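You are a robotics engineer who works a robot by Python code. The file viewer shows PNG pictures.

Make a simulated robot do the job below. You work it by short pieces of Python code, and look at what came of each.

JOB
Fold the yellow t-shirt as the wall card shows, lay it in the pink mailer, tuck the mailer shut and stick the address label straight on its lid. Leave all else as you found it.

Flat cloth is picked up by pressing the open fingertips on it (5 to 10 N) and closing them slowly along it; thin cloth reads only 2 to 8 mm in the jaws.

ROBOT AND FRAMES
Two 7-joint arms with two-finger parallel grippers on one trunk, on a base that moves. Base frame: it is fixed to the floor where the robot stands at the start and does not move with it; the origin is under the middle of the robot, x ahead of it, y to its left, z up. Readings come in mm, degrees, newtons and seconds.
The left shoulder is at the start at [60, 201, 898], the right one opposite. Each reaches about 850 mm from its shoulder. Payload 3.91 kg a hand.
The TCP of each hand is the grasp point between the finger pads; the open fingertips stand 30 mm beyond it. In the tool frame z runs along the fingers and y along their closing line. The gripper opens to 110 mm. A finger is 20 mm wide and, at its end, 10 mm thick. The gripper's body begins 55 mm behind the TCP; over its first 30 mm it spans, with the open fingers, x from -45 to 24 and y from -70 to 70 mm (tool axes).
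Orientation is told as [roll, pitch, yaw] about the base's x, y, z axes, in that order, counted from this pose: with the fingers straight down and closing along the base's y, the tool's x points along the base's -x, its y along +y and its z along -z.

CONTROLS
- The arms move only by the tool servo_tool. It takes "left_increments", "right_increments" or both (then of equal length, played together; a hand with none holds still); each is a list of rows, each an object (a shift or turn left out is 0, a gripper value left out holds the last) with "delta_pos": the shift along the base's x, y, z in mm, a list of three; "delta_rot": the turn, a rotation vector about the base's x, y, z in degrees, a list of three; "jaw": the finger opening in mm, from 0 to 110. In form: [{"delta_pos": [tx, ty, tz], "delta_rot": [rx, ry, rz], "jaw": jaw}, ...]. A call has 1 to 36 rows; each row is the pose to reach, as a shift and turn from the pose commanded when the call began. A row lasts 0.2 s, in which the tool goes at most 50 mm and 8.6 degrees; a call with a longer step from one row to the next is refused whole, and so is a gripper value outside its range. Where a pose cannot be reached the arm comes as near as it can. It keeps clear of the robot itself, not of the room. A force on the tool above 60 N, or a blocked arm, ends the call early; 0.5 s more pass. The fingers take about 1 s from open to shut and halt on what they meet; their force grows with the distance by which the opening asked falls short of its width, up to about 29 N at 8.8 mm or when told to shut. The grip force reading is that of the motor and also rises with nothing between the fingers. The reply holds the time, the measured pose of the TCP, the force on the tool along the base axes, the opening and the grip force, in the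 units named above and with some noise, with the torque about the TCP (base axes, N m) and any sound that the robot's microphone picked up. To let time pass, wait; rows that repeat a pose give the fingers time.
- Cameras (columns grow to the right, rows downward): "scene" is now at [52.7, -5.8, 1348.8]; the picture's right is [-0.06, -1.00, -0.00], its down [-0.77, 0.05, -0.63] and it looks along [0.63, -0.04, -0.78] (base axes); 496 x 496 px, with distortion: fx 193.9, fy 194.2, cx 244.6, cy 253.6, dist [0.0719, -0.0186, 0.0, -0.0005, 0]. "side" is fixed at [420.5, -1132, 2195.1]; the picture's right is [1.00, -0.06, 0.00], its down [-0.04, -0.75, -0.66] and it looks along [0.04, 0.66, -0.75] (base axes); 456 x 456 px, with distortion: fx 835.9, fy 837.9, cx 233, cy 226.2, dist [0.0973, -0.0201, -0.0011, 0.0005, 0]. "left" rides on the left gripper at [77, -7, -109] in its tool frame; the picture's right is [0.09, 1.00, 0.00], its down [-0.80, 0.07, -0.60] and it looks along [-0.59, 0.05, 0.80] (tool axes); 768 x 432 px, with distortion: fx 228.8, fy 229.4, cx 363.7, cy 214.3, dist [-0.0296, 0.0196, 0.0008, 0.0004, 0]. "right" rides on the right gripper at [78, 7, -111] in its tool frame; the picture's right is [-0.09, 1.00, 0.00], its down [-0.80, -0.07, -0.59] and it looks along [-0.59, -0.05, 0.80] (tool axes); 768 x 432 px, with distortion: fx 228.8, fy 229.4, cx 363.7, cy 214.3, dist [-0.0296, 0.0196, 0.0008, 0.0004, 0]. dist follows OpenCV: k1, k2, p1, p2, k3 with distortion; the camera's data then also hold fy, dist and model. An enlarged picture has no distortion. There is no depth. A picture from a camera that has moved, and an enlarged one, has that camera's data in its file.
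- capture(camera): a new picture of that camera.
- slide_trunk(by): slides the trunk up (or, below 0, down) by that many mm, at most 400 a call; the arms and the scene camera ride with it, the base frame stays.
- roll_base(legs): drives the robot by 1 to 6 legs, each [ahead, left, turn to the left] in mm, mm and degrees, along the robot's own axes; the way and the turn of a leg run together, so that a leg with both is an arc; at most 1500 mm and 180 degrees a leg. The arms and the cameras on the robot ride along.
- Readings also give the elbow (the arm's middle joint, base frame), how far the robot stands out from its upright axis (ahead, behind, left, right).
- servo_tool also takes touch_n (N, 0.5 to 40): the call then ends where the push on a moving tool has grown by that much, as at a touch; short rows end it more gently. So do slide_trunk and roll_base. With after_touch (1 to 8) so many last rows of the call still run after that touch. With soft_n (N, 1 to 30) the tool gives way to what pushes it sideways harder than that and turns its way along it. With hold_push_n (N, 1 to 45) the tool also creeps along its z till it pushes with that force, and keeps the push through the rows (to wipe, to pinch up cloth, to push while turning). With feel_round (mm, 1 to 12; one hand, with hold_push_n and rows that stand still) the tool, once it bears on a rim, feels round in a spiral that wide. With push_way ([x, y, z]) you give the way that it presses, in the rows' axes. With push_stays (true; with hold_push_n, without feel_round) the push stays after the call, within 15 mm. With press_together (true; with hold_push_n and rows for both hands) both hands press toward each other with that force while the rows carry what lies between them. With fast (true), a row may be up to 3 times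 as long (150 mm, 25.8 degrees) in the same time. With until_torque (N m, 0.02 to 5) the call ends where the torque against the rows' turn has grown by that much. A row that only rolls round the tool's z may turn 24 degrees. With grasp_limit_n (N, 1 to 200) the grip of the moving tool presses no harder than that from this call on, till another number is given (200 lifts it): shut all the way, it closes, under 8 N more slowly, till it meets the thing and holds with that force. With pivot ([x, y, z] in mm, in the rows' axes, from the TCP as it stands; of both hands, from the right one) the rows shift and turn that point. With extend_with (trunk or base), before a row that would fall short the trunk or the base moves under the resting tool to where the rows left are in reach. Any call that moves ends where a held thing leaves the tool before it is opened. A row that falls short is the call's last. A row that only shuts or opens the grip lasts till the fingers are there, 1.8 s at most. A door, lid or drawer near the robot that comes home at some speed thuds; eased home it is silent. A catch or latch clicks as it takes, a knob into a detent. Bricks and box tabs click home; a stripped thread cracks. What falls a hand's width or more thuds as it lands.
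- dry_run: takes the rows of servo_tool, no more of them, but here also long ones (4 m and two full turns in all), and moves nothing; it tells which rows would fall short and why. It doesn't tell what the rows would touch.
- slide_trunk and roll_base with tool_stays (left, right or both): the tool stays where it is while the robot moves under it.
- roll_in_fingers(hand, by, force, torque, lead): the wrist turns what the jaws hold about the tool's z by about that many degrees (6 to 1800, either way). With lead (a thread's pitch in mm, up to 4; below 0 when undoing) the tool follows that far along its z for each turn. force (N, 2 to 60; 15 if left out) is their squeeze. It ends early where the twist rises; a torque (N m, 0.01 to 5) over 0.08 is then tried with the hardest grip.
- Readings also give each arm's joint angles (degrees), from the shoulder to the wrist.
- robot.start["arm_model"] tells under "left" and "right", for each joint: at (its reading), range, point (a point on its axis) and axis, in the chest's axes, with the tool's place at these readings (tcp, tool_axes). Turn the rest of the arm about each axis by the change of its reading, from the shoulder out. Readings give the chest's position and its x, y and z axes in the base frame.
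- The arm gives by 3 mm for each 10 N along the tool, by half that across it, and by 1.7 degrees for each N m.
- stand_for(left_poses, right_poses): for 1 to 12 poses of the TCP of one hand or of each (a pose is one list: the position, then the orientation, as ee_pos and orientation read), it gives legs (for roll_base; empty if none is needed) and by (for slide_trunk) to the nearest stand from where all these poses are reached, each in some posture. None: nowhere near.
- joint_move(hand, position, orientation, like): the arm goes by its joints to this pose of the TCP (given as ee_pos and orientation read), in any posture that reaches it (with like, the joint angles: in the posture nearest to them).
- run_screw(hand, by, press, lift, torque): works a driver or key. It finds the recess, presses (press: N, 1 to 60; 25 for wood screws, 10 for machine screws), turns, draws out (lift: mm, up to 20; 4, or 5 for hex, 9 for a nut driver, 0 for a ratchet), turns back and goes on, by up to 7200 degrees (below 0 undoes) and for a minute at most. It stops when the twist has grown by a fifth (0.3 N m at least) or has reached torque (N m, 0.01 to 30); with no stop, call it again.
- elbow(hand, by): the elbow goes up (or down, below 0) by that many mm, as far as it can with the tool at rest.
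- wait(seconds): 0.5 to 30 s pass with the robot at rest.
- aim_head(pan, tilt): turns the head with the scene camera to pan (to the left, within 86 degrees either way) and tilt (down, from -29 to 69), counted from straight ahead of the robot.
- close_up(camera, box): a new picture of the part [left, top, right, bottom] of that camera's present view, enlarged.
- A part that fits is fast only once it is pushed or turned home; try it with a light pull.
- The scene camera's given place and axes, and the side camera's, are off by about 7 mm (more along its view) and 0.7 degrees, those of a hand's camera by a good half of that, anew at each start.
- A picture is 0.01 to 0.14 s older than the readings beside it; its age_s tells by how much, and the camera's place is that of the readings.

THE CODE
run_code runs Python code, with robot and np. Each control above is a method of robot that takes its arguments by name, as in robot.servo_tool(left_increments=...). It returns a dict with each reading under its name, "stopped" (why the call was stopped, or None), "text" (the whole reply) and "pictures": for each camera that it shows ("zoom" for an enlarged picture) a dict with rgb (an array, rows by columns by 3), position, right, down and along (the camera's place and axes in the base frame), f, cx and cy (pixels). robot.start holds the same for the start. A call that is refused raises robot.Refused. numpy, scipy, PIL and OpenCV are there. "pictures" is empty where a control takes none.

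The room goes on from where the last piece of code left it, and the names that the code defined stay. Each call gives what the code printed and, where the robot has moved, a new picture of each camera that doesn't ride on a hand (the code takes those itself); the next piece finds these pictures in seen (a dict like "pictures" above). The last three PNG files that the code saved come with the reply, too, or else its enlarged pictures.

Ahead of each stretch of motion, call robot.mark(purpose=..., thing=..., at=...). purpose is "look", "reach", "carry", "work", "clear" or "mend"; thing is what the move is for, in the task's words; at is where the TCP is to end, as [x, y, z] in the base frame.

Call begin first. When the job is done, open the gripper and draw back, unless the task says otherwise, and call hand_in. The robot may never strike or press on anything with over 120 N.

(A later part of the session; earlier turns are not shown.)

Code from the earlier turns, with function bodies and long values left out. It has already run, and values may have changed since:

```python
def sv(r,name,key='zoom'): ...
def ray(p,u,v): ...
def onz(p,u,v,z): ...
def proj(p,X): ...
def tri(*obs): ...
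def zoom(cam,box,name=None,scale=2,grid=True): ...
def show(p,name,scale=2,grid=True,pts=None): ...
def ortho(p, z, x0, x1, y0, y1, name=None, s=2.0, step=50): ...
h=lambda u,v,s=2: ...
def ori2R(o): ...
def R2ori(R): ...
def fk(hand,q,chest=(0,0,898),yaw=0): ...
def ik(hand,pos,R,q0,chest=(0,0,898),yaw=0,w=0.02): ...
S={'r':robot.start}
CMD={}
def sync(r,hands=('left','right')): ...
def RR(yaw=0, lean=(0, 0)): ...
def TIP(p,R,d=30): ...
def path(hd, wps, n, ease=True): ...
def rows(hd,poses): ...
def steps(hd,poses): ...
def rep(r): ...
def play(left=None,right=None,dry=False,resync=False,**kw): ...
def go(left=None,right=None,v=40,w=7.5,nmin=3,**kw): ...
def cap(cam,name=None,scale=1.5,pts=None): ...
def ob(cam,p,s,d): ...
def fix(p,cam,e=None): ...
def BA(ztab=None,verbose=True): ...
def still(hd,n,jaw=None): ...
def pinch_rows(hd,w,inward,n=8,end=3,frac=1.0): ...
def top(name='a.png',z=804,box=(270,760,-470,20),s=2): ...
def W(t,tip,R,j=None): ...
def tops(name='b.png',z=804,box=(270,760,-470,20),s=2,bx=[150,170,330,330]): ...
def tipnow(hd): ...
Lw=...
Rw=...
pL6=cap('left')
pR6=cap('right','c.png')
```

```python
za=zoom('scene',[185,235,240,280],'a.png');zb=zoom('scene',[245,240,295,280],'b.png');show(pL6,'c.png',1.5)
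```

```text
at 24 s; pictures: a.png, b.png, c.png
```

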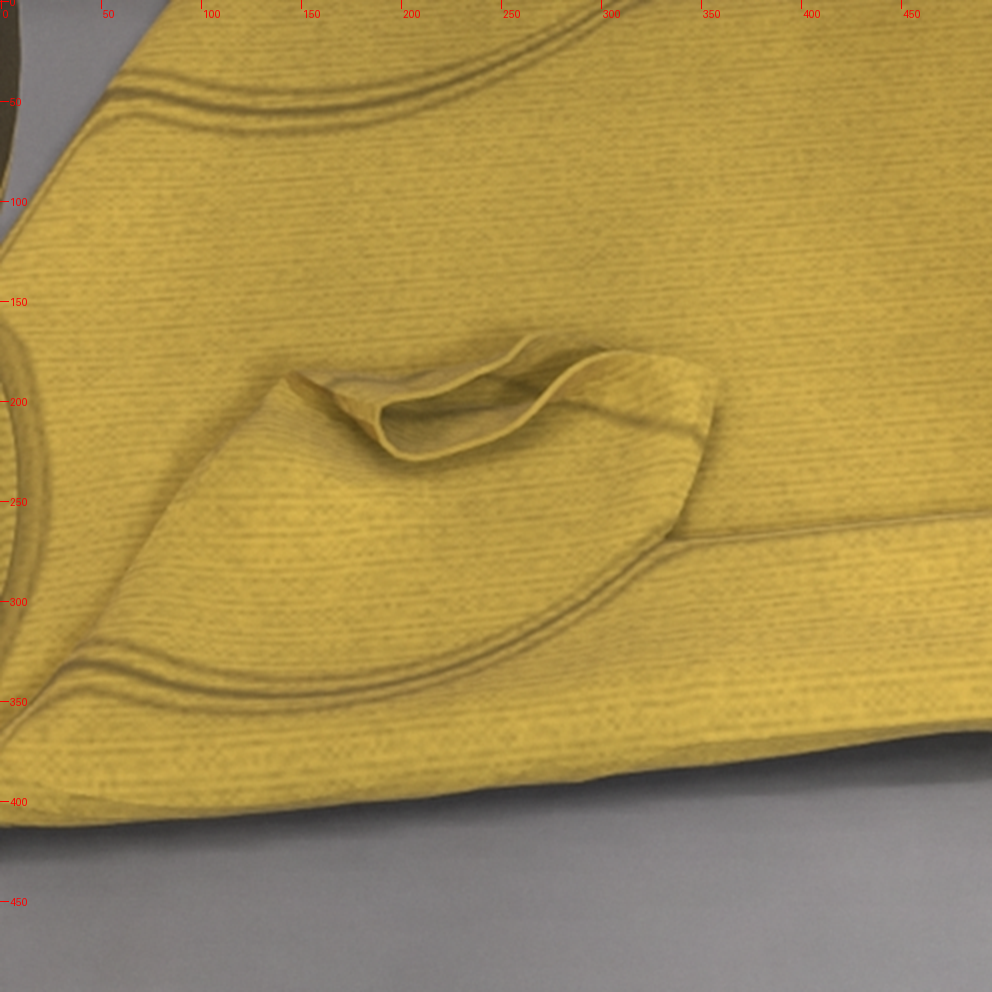

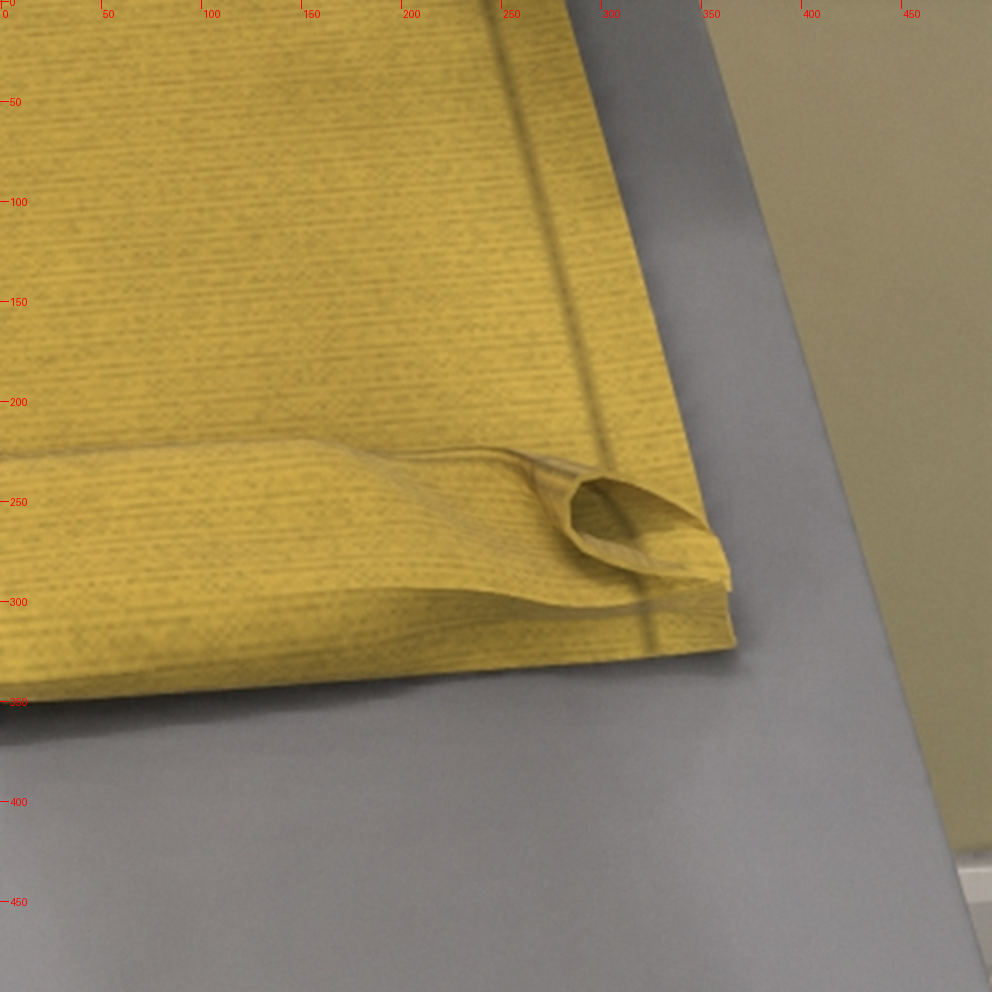

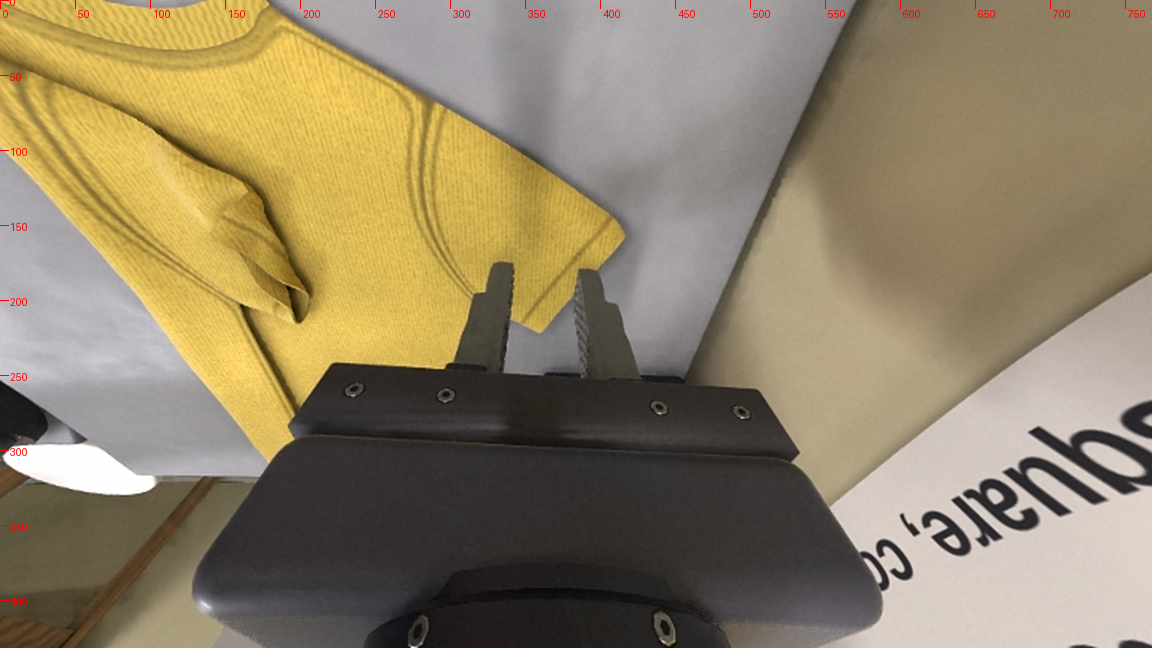

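```python
zc=zoom('side',[215,400,265,450],'a.png');zd=zoom('side',[225,290,285,350],'b.png');ze=zoom('right',[540,150,700,280],'c.png',1.5)
```

```text
at 24 s; pictures: a.png, b.png, c.png
```

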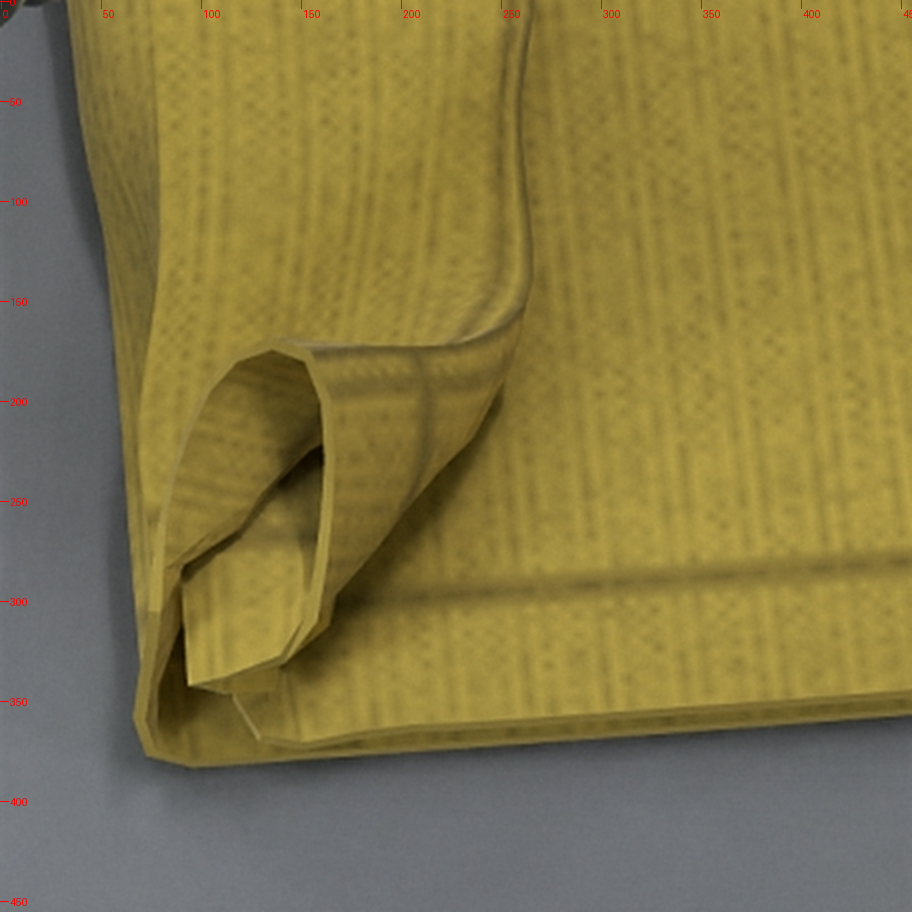

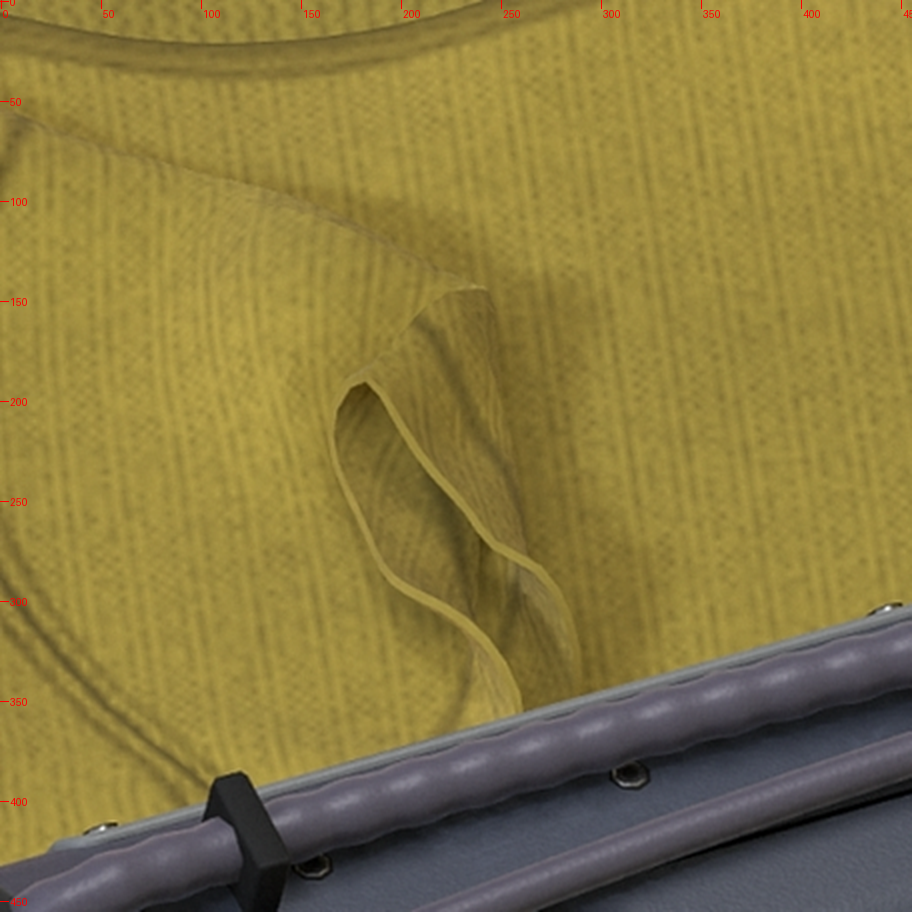

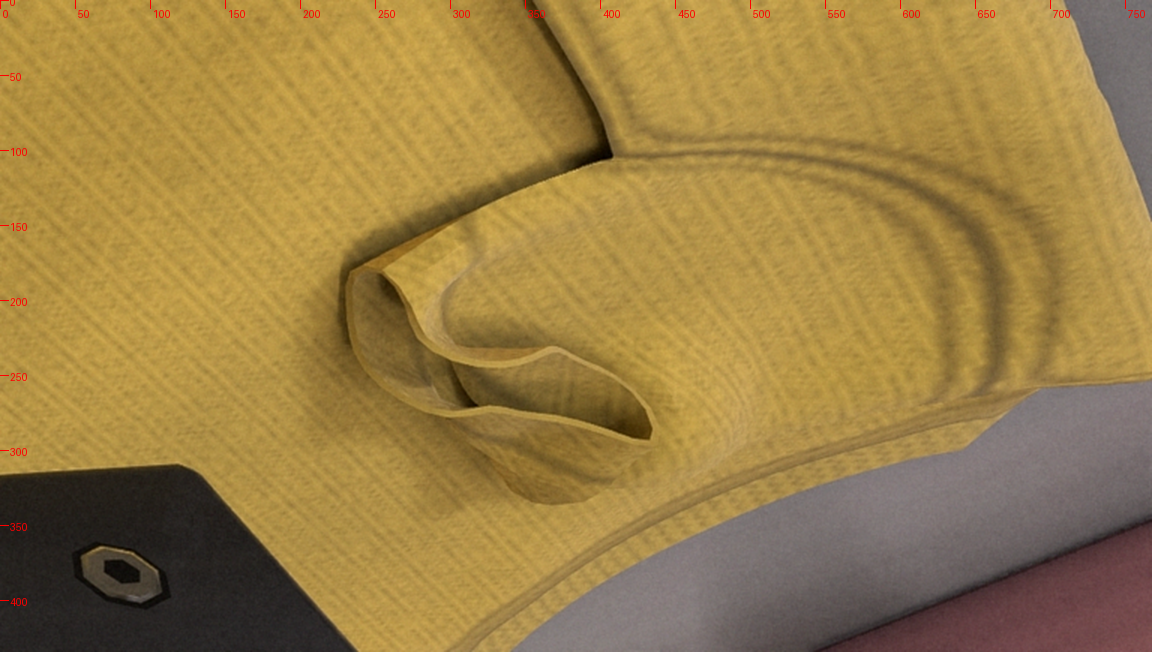

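```python
fa,fb,fc,fd,fe=fix(za,'scene'),fix(zb,'scene'),fix(zc,'side'),fix(zd,'side'),fix(ze,'right')
print('sleeve tip',tri((fa,*h(380,405)),(fd,*h(366,380)),(fe,*h(652,440,1.5))))
print('sleeve root',tri((fa,*h(285,378)),(fd,*h(480,287))))
print('pit',tri((fa,*h(668,539)),(fe,*h(613,157,1.5))))
print('hem tip',tri((fb,*h(578,485)),(fc,*h(305,352))))
print('hem root',tri((fb,*h(500,449)),(fc,*h(524,310))))
print('hem fold',tri((fb,*h(735,646)),(fc,*h(150,755))))
print('far tip',onz(fix(pL6,'left'),*h(626,236,1.5),803.5),onz(pL6,*h(626,236,1.5),803.5),'far hem',onz(fix(pR6,'right'),*h(492,260,1.5),803.5))
print(S['r']['chest axes'],S['r']['chest position'])
```

```text
sleeve tip (array([ 503.1, -163.5,  824.2]), [0.1, 0.2, 0.3])
sleeve root (array([ 519.5, -142.7,  814.3]), [0.3, 0.3])
pit (array([ 481.4, -216.7,  806.8]), [1.0, 1.0])
hem tip (array([ 454.7, -393. ,  829. ]), [0.7, 0.7])
hem root (array([ 476. , -383.4,  814.5]), [2.5, 2.5])
hem fold (array([ 437.9, -421.4,  802.2]), [0.3, 0.3])
far tip [ 718.1 -152.8  803.5] [ 714.8 -157.5  803.5] far hem [ 641.6 -414.1  803.5]
[[1.0, -0.0025, -0.0029], [0.0025, 0.9997, -0.0229], [0.003, 0.0229, 0.9997]] [14.8, -265.4, 901.4]
at 24 s; pictures: none, as the robot has not moved
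```

```python
sync(S['r'])
robot.mark(purpose='mend',thing='smooth down the curled sleeve tip and hem corner of the yellow t-shirt',at=[575,-162,837])
r=go([W(.75,[500,-166,848],RR(-90),0),W(1,[478,-166,812],RR(-90),0)],[W(.75,[455,-382,852],RR(45),0),W(1,[438,-380,817],RR(45),0)],v=32)
r=go([W(.25,[503,-166,808.5],RR(-90)),W(.5,[528,-165,806],RR(-90)),W(.85,[562,-162,806],RR(-90)),W(1,[578,-161,812],RR(-90))],
     [W(.25,[454,-392,810],RR(45)),W(.5,[468,-402,806],RR(45)),W(.85,[490,-414,806],RR(45)),W(1,[502,-418,812],RR(45))],nmin=12)
robot.mark(purpose='reach',thing='yellow t-shirt, far sleeve and hem corner',at=[684,-161,855])
r=go([(.5,[630,-161,862],RR(-90),16),(1,[684,-161,855],RR(-90),28)],[(.5,[560,-406,866],RR(45),16),(1,[622,-395,858],RR(45),26)],v=25)
sd6=top('a.png',z=806);sc6=tops('b.png',z=806);pL6=cap('left');pR6=cap('right','c.png')
```

```text
t 27.3 stopped: None
  left ee_pos=[478.4, -165.5, 841.9] orientation=[-0.2, 0.1, -90.1] contact_force=[0.2, 0.5, -0.3] finger_gap=0.0 grasp_force=21.1 elbow=[223.0, -93.0, 1201.0]
  right ee_pos=[437.8, -380.1, 847.1] orientation=[-0.2, 0.0, 44.8] contact_force=[0.3, 0.1, 0.2] finger_gap=0.0 grasp_force=22.5 elbow=[215.0, -569.0, 1193.0]
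  | left joints allow a turn about the tool's z of: [120.0, -300.0]
  | right joints allow a turn about the tool's z of: [250.0, -190.0]
t 30.2 stopped: None
  left ee_pos=[578.2, -161.0, 841.6] orientation=[-0.2, 0.1, -90.1] contact_force=[0.0, 0.3, 0.0] finger_gap=0.0 grasp_force=21.9 elbow=[292.0, -112.0, 1153.0]
  right ee_pos=[501.9, -418.1, 842.4] orientation=[-0.2, 0.0, 44.8] contact_force=[0.1, -0.3, -0.1] finger_gap=0.0 grasp_force=22.4 elbow=[248.0, -573.0, 1173.0]
  | left joints allow a turn about the tool's z of: [110.0, -280.0]
  | right joints allow a turn about the tool's z of: [250.0, -170.0]
t 31.9 stopped: None
  left ee_pos=[684.6, -160.9, 855.5] orientation=[0.1, 0.1, -90.1] contact_force=[-0.3, 0.4, 0.0] finger_gap=28.1 grasp_force=0.1 elbow=[374.0, -131.0, 1043.0]
  right ee_pos=[622.4, -395.2, 858.0] orientation=[-0.4, 0.1, 45.1] contact_force=[0.1, -0.2, 0.1] finger_gap=26.1 grasp_force=0.1 elbow=[331.0, -529.0, 1111.0]
  | left joints allow a turn about the tool's z of: [90.0, -260.0]
  | right joints allow a turn about the tool's z of: [210.0, -160.0]
at 32 s; pictures: scene, side, a.png, b.png, c.png
```

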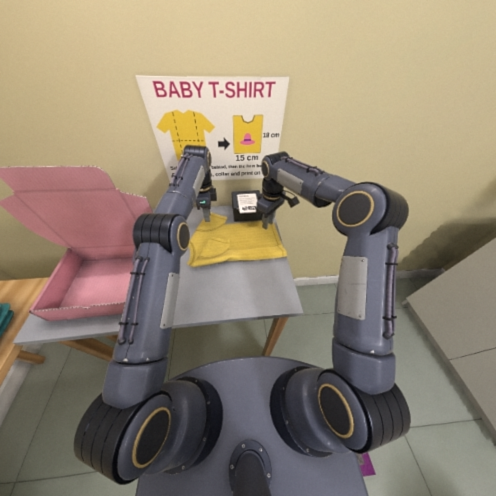

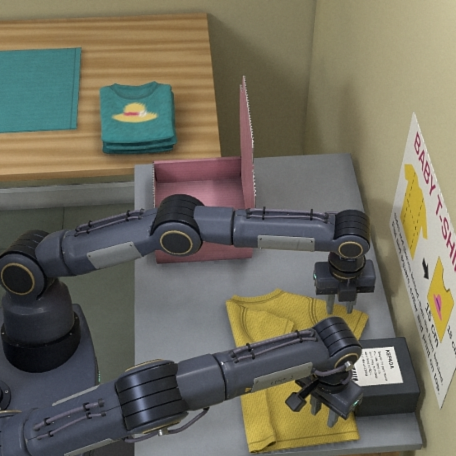

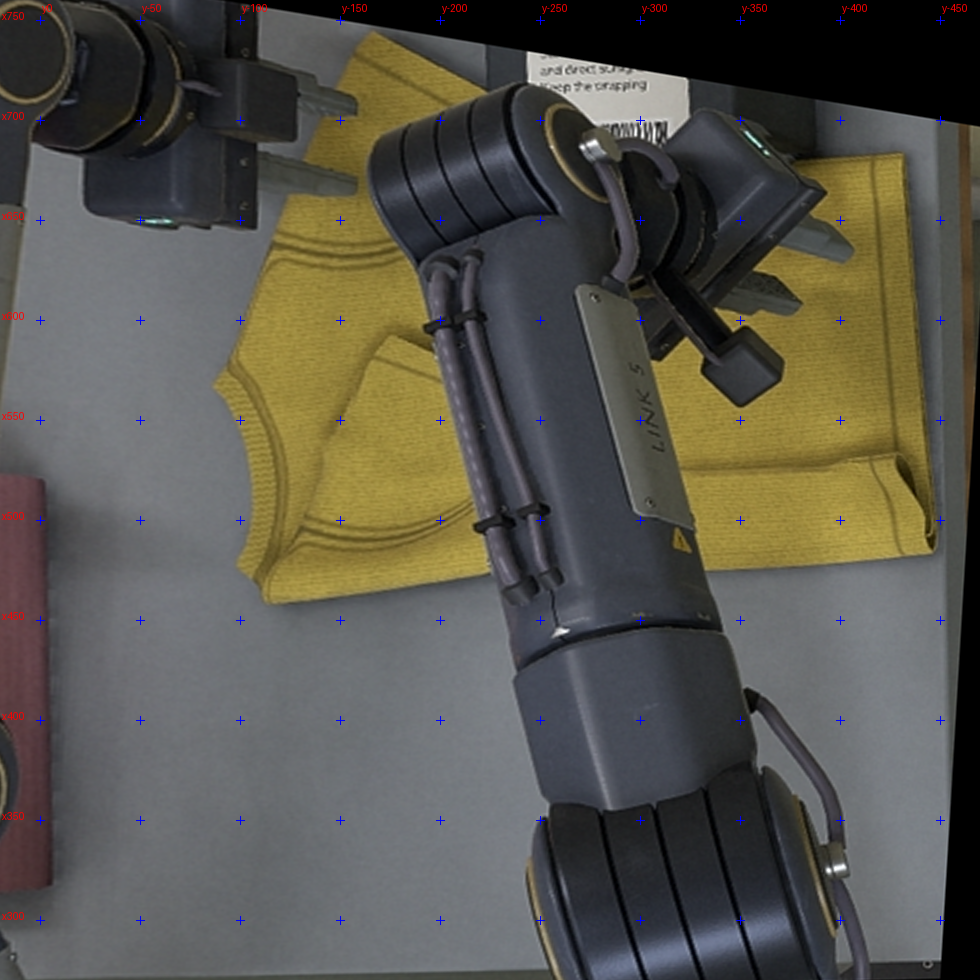

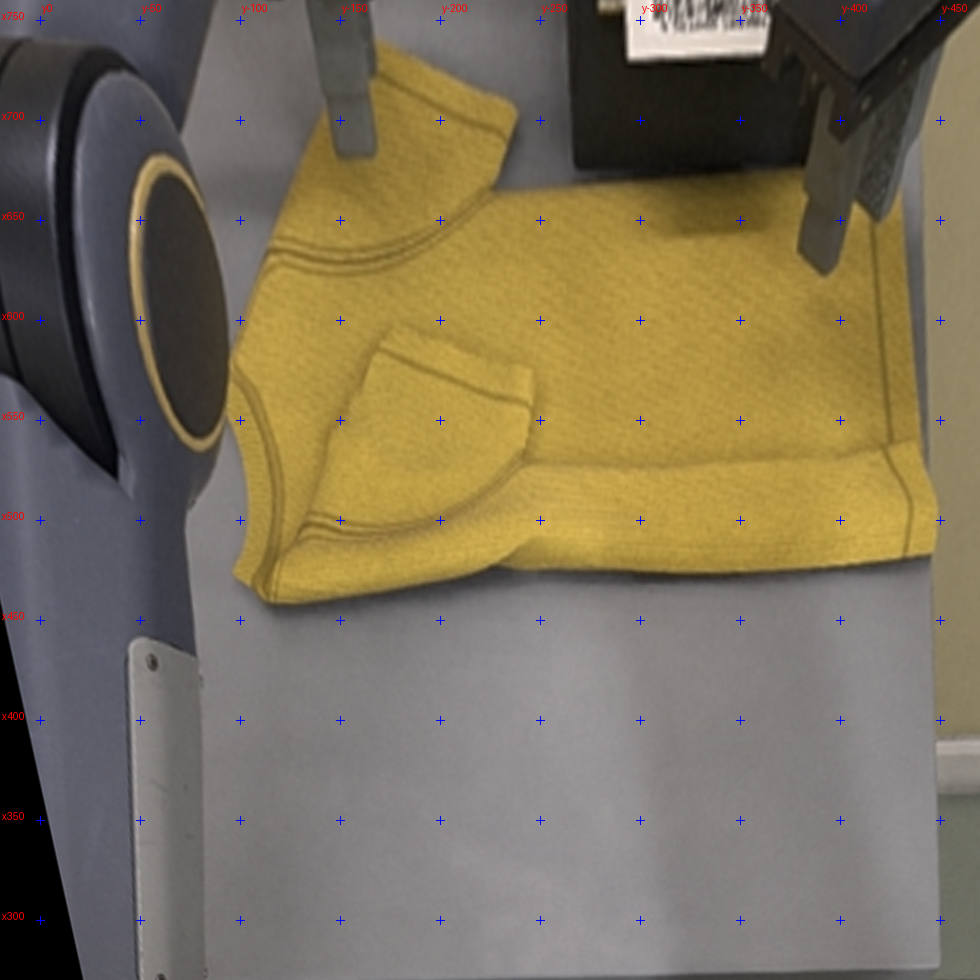

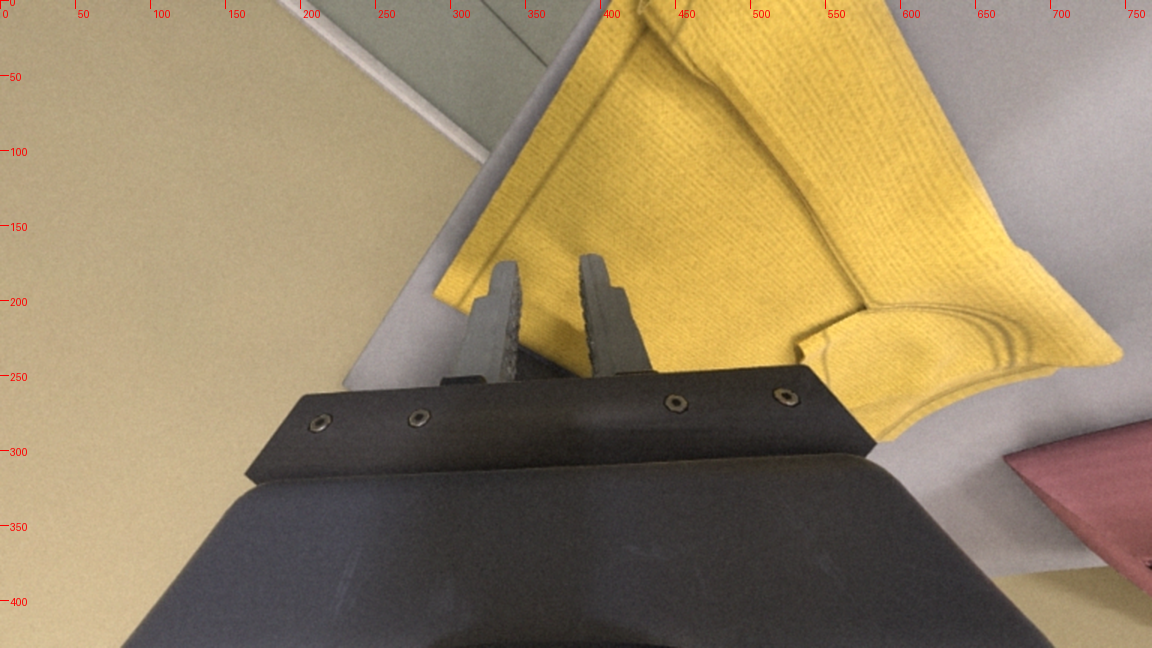

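```python
show(pL6,'a.png',1.5)
fr=fix(pR6,'right');ortho(fr,805,400,760,-470,-50,'b.png',s=2.2)
print('far hem',onz(fr,*h(433,294,1.5),803.5))
go([(1,[710,-173,832],RR(-90),28)],[(1,[662,-410,832],RR(45),26)],dry=True)
```

```text
far hem [ 682.2 -428.   803.5]
rows 3
left max step 14.7 mm 0.0 deg
right max step 20.0 mm 0.0 deg
left hand would fall short: row 3 (row 3: joint 4 at its end (1 is at the shoulder); short by 12.0 mm and 0.0 degrees; the last pose is in reach with the trunk moved by 50.0 mm; with extend_with the robot looks for a place from which the rows are in reach)
at 32 s; pictures: scene, side, a.png, b.png
```

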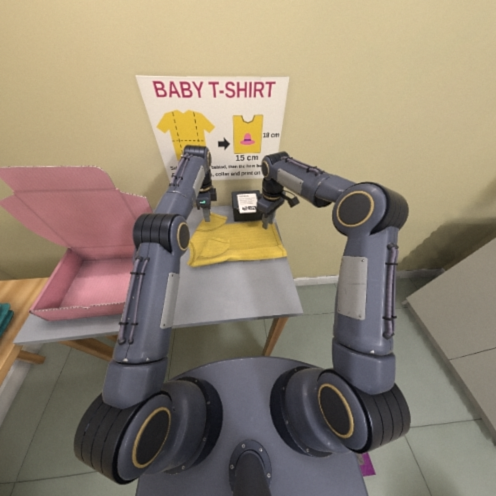

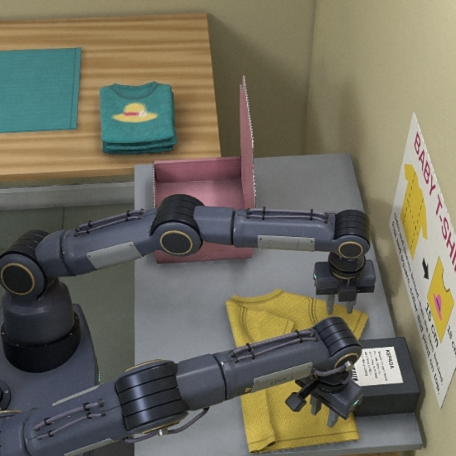

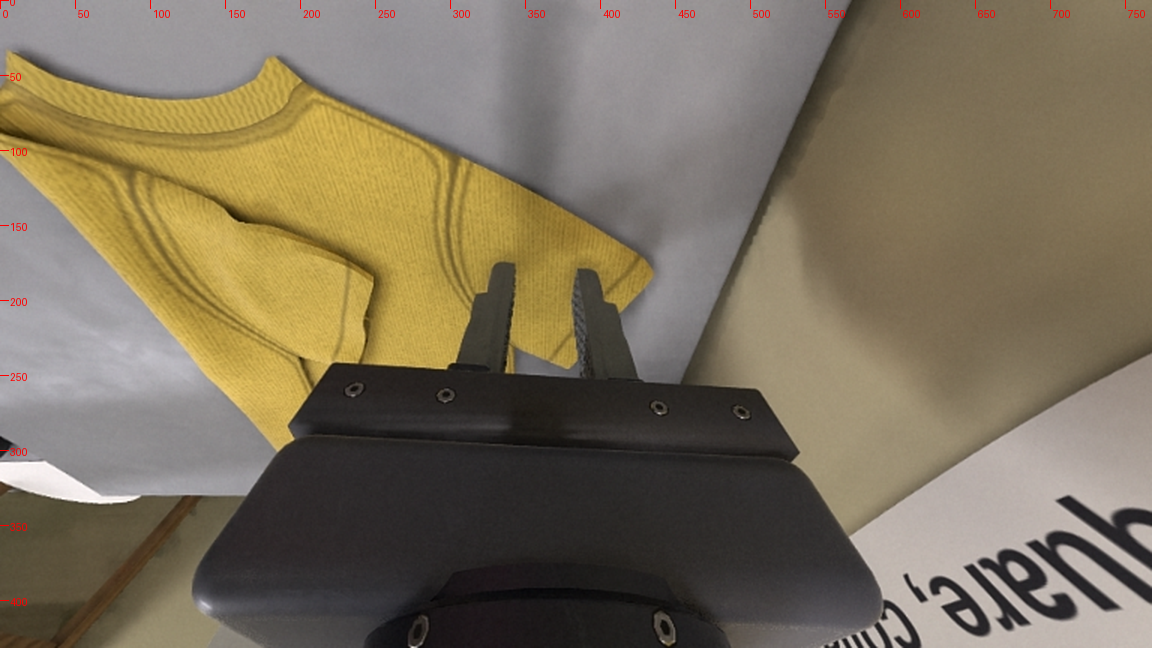

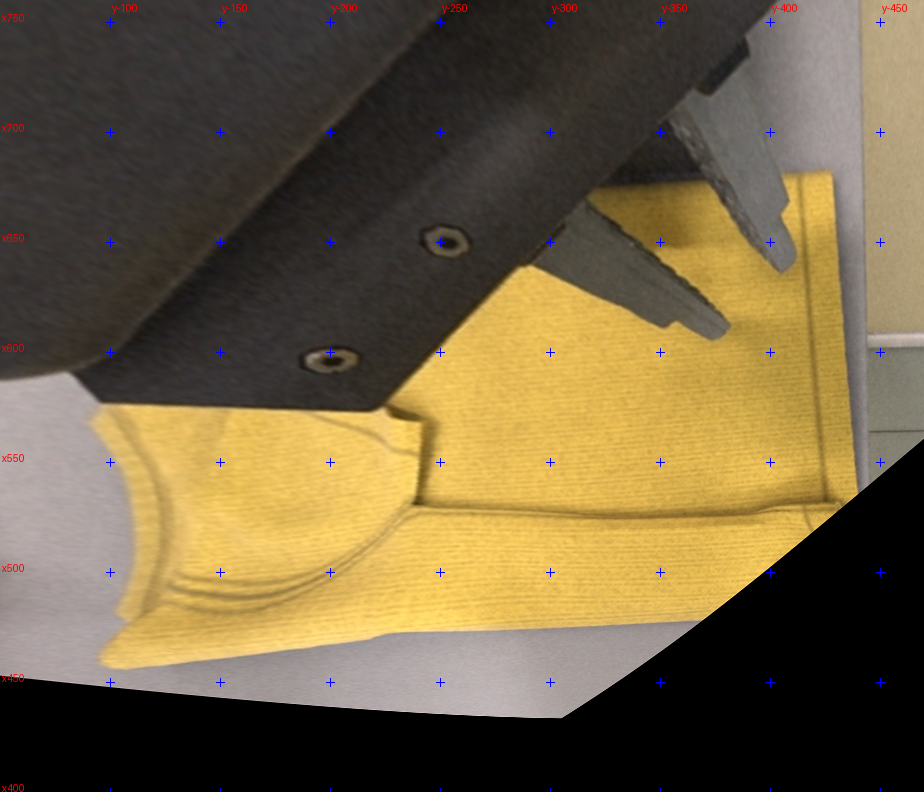

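```python
robot.mark(purpose='reach',thing='yellow t-shirt, far sleeve and hem corner',at=[708,-172,833])
r=robot.slide_trunk(by=120,tool_stays='both');sync(r);rep(r);print(r['chest position'])
print(onz(fix(pL6,'left'),*h(654,274,1.5),803.5))
for x in (706,710,713): r=robot.dry_run(left_increments=rows('left',[(np.array([x,-172,832.]),RR(-90),None)]));print(x,r['text'][:200])
```

```text
t 34.4 stopped: None
  left ee_pos=[684.6, -160.5, 854.7] orientation=[0.1, 0.2, -90.1] contact_force=[0.0, -0.1, 0.0] finger_gap=28.1 grasp_force=0.0 elbow=[383.0, -134.0, 1139.0]
  right ee_pos=[622.6, -395.6, 857.7] orientation=[-0.4, 0.0, 45.0] contact_force=[0.3, -0.3, 0.2] finger_gap=26.1 grasp_force=0.2 elbow=[358.0, -533.0, 1189.0]
[15.3, -262.7, 1018.6]
[ 746.4 -163.3  803.5]
706 every row is in reach
710 every row is in reach
713 every row is in reach
at 34 s; pictures: scene, side
```

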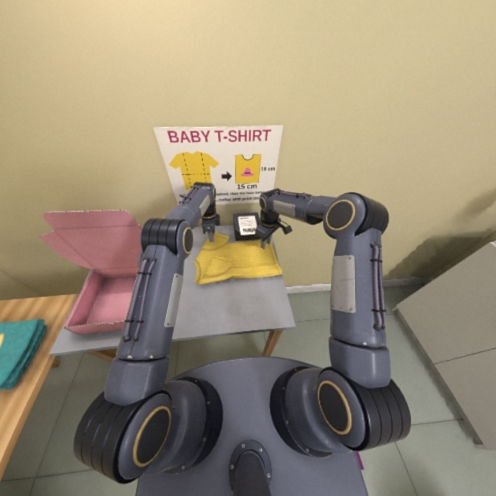

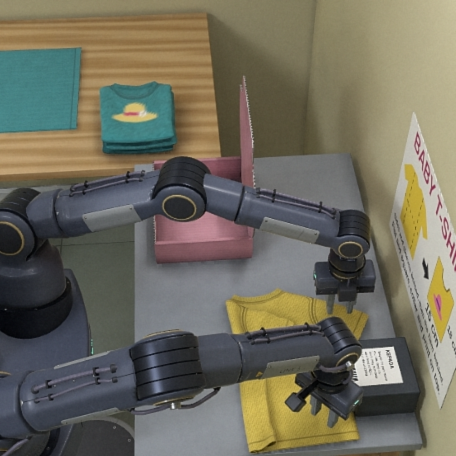

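```python
r=go([(.6,[708,-170,847],RR(-90),28),(1,[712,-171,838],RR(-90),28)],[(.6,[656,-409,848],RR(48),27),(1,[661,-411,838],RR(49),27)],v=15)
r=play(still('left',5),still('right',5),hold_push_n=7)
pL7=cap('left');pR7=cap('right')
zoom('left',[250,90,500,280],'a.png',1.3);zoom('right',[240,70,490,270],'b.png',1.3)
```

```text
t 36.6 stopped: None
  left ee_pos=[712.0, -171.6, 838.4] orientation=[0.1, 0.1, -89.6] contact_force=[-0.2, 0.1, 0.2] finger_gap=28.1 grasp_force=0.0 elbow=[402.0, -142.0, 1067.0]
  right ee_pos=[660.0, -410.6, 838.5] orientation=[0.2, 0.3, 48.9] contact_force=[0.1, -0.2, 0.2] finger_gap=26.1 grasp_force=0.1 elbow=[380.0, -527.0, 1147.0]
  | left joints allow a turn about the tool's z of: [90.0, -250.0]
  | right joints allow a turn about the tool's z of: [220.0, -150.0]
t 37.8 stopped: None
  left ee_pos=[712.0, -171.6, 832.3] orientation=[0.0, 0.1, -89.7] contact_force=[0.0, 0.6, 8.1] finger_gap=28.1 grasp_force=0.0 elbow=[403.0, -142.0, 1057.0]
  right ee_pos=[660.6, -410.2, 832.1] orientation=[0.1, 0.2, 48.9] contact_force=[-1.2, -0.6, 8.5] finger_gap=26.1 grasp_force=0.1 elbow=[383.0, -526.0, 1143.0]
  | left joints allow a turn about the tool's z of: [90.0, -250.0]
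  | right joints allow a turn about the tool's z of: [220.0, -150.0]
at 38 s; pictures: scene, side, a.png, b.png
```

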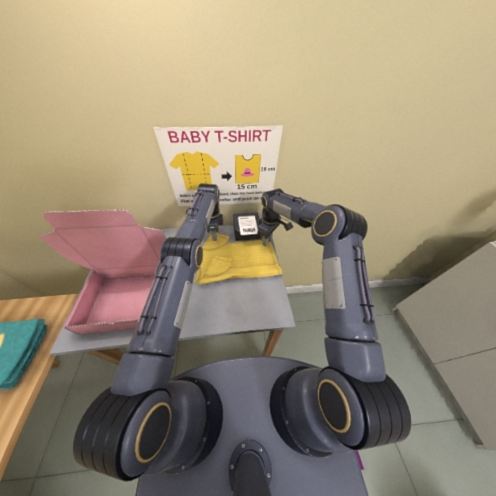

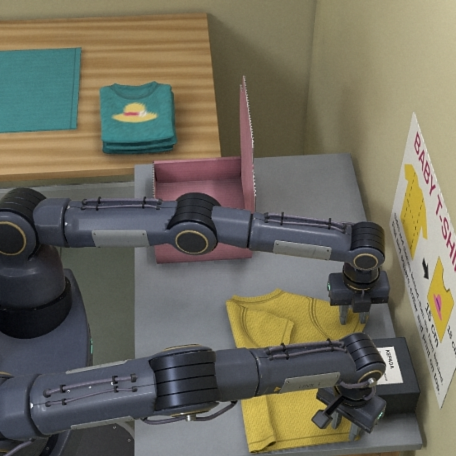

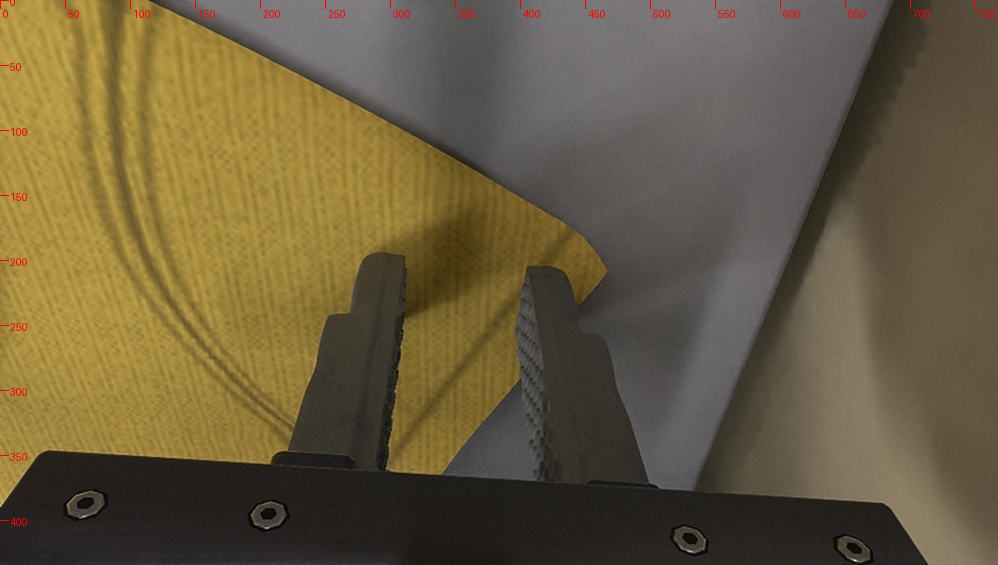

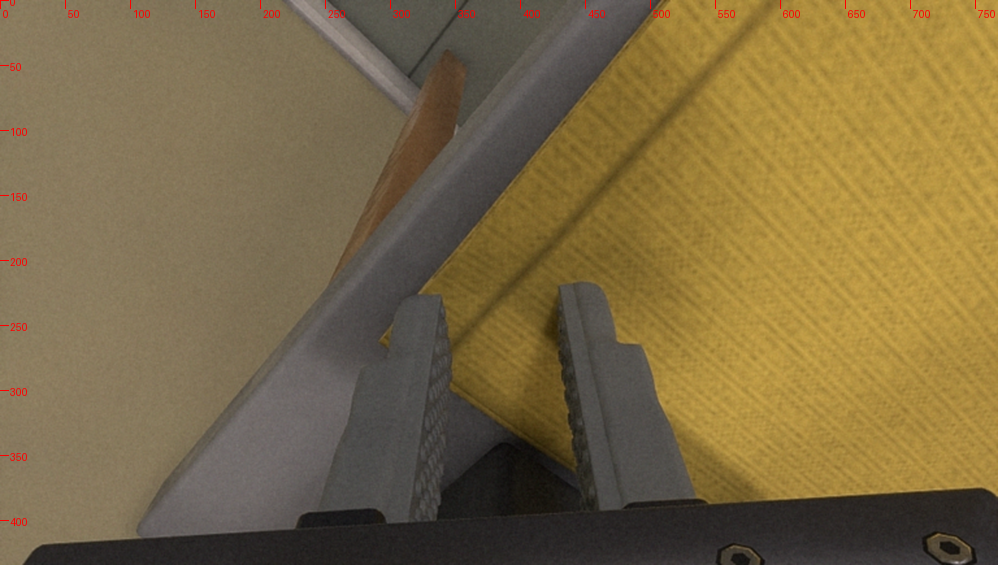

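```python
robot.mark(purpose='work',thing='pinch the yellow t-shirt at far sleeve and hem corner',at=[700,-171,832])
r=play(pinch_rows('left',28,(-1,0),n=7),pinch_rows('right',26,(-.76,.65),n=7),hold_push_n=7)
sd6=top('a.png',z=805);sc6=tops('b.png',z=805,bx=[170,195,310,305]);pR6=cap('right','c.png')
```

```text
t 40.8 stopped: None
  left ee_pos=[701.4, -172.0, 832.4] orientation=[-0.1, -0.1, -89.6] contact_force=[1.4, 0.2, 6.4] finger_gap=2.3 grasp_force=4.6 elbow=[397.0, -140.0, 1093.0]
  right ee_pos=[653.0, -403.9, 832.2] orientation=[-0.1, -0.2, 48.9] contact_force=[2.0, -0.6, 7.5] finger_gap=0.0 grasp_force=5.5 elbow=[378.9, -527.0, 1151.0]
  | left joints allow a turn about the tool's z of: [90.0, -260.0]
  | right joints allow a turn about the tool's z of: [220.0, -150.0]
at 42 s; pictures: scene, side, a.png, b.png, c.png
```

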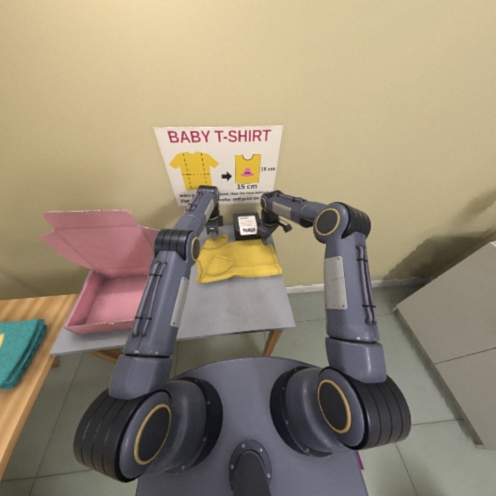

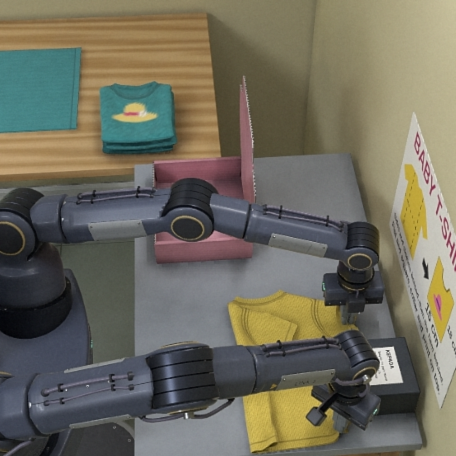

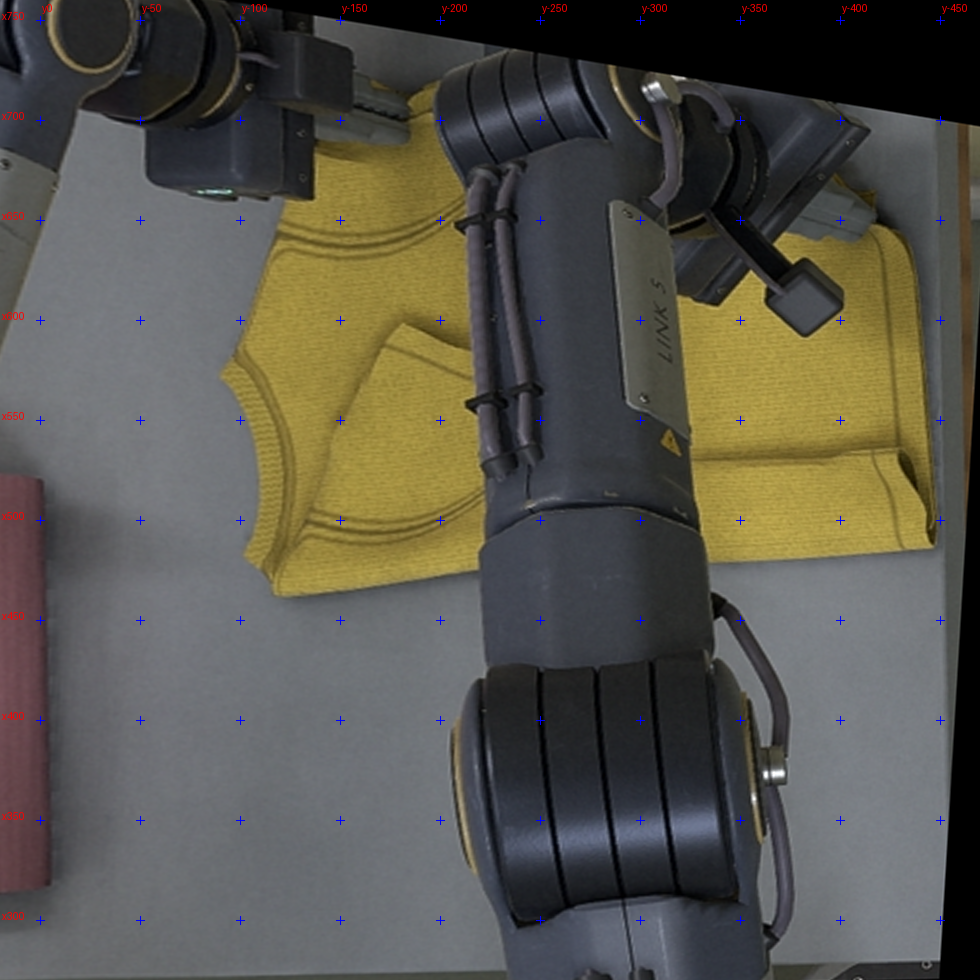

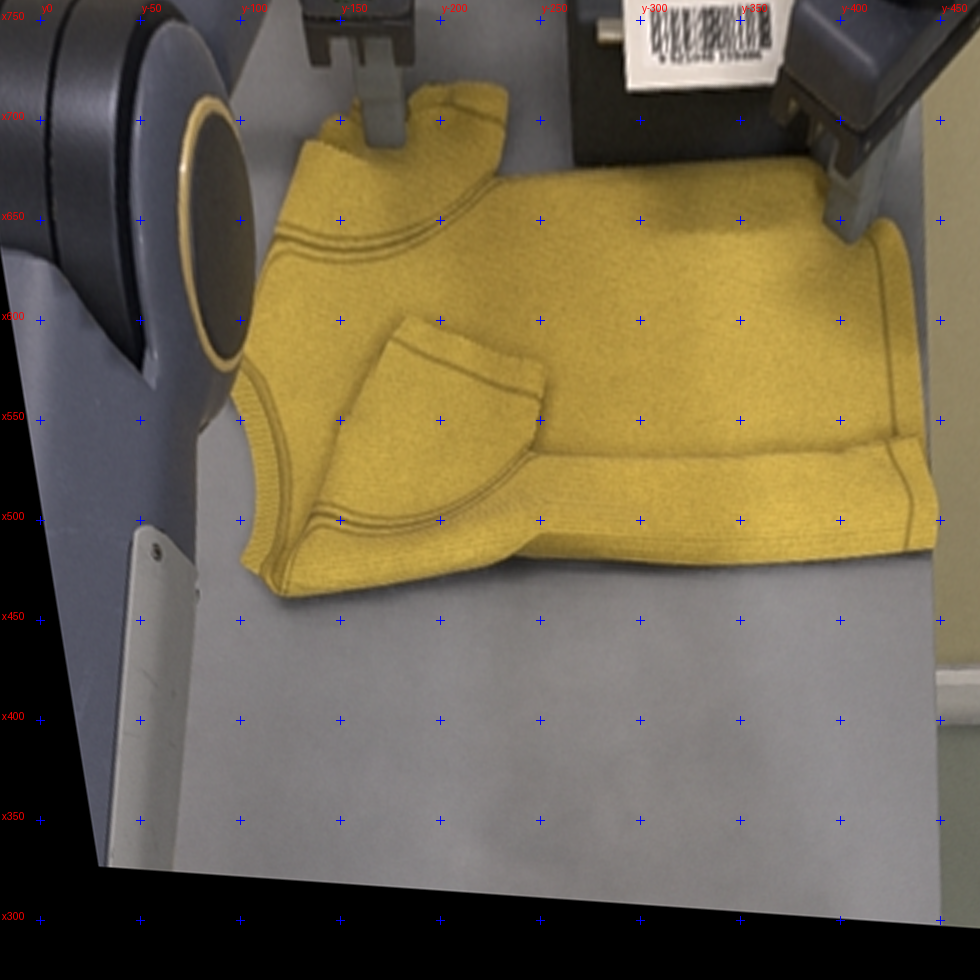

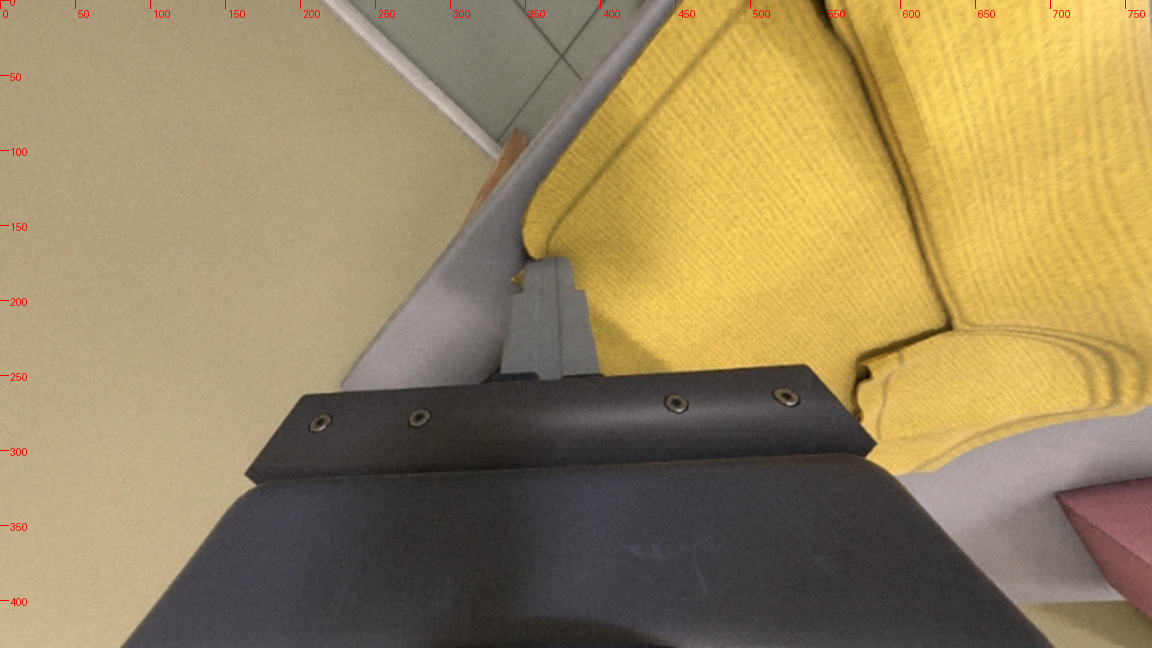

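```python
zoom('left',[300,120,420,230],'a.png',1.3);zoom('right',[300,110,420,230],'b.png',1.3);zoom('side',[310,395,380,456],'c.png',1.6)
r=robot.capture(camera='right');print(r['text'])
```

```text
taken
at 44 s; pictures: a.png, b.png, c.png
```

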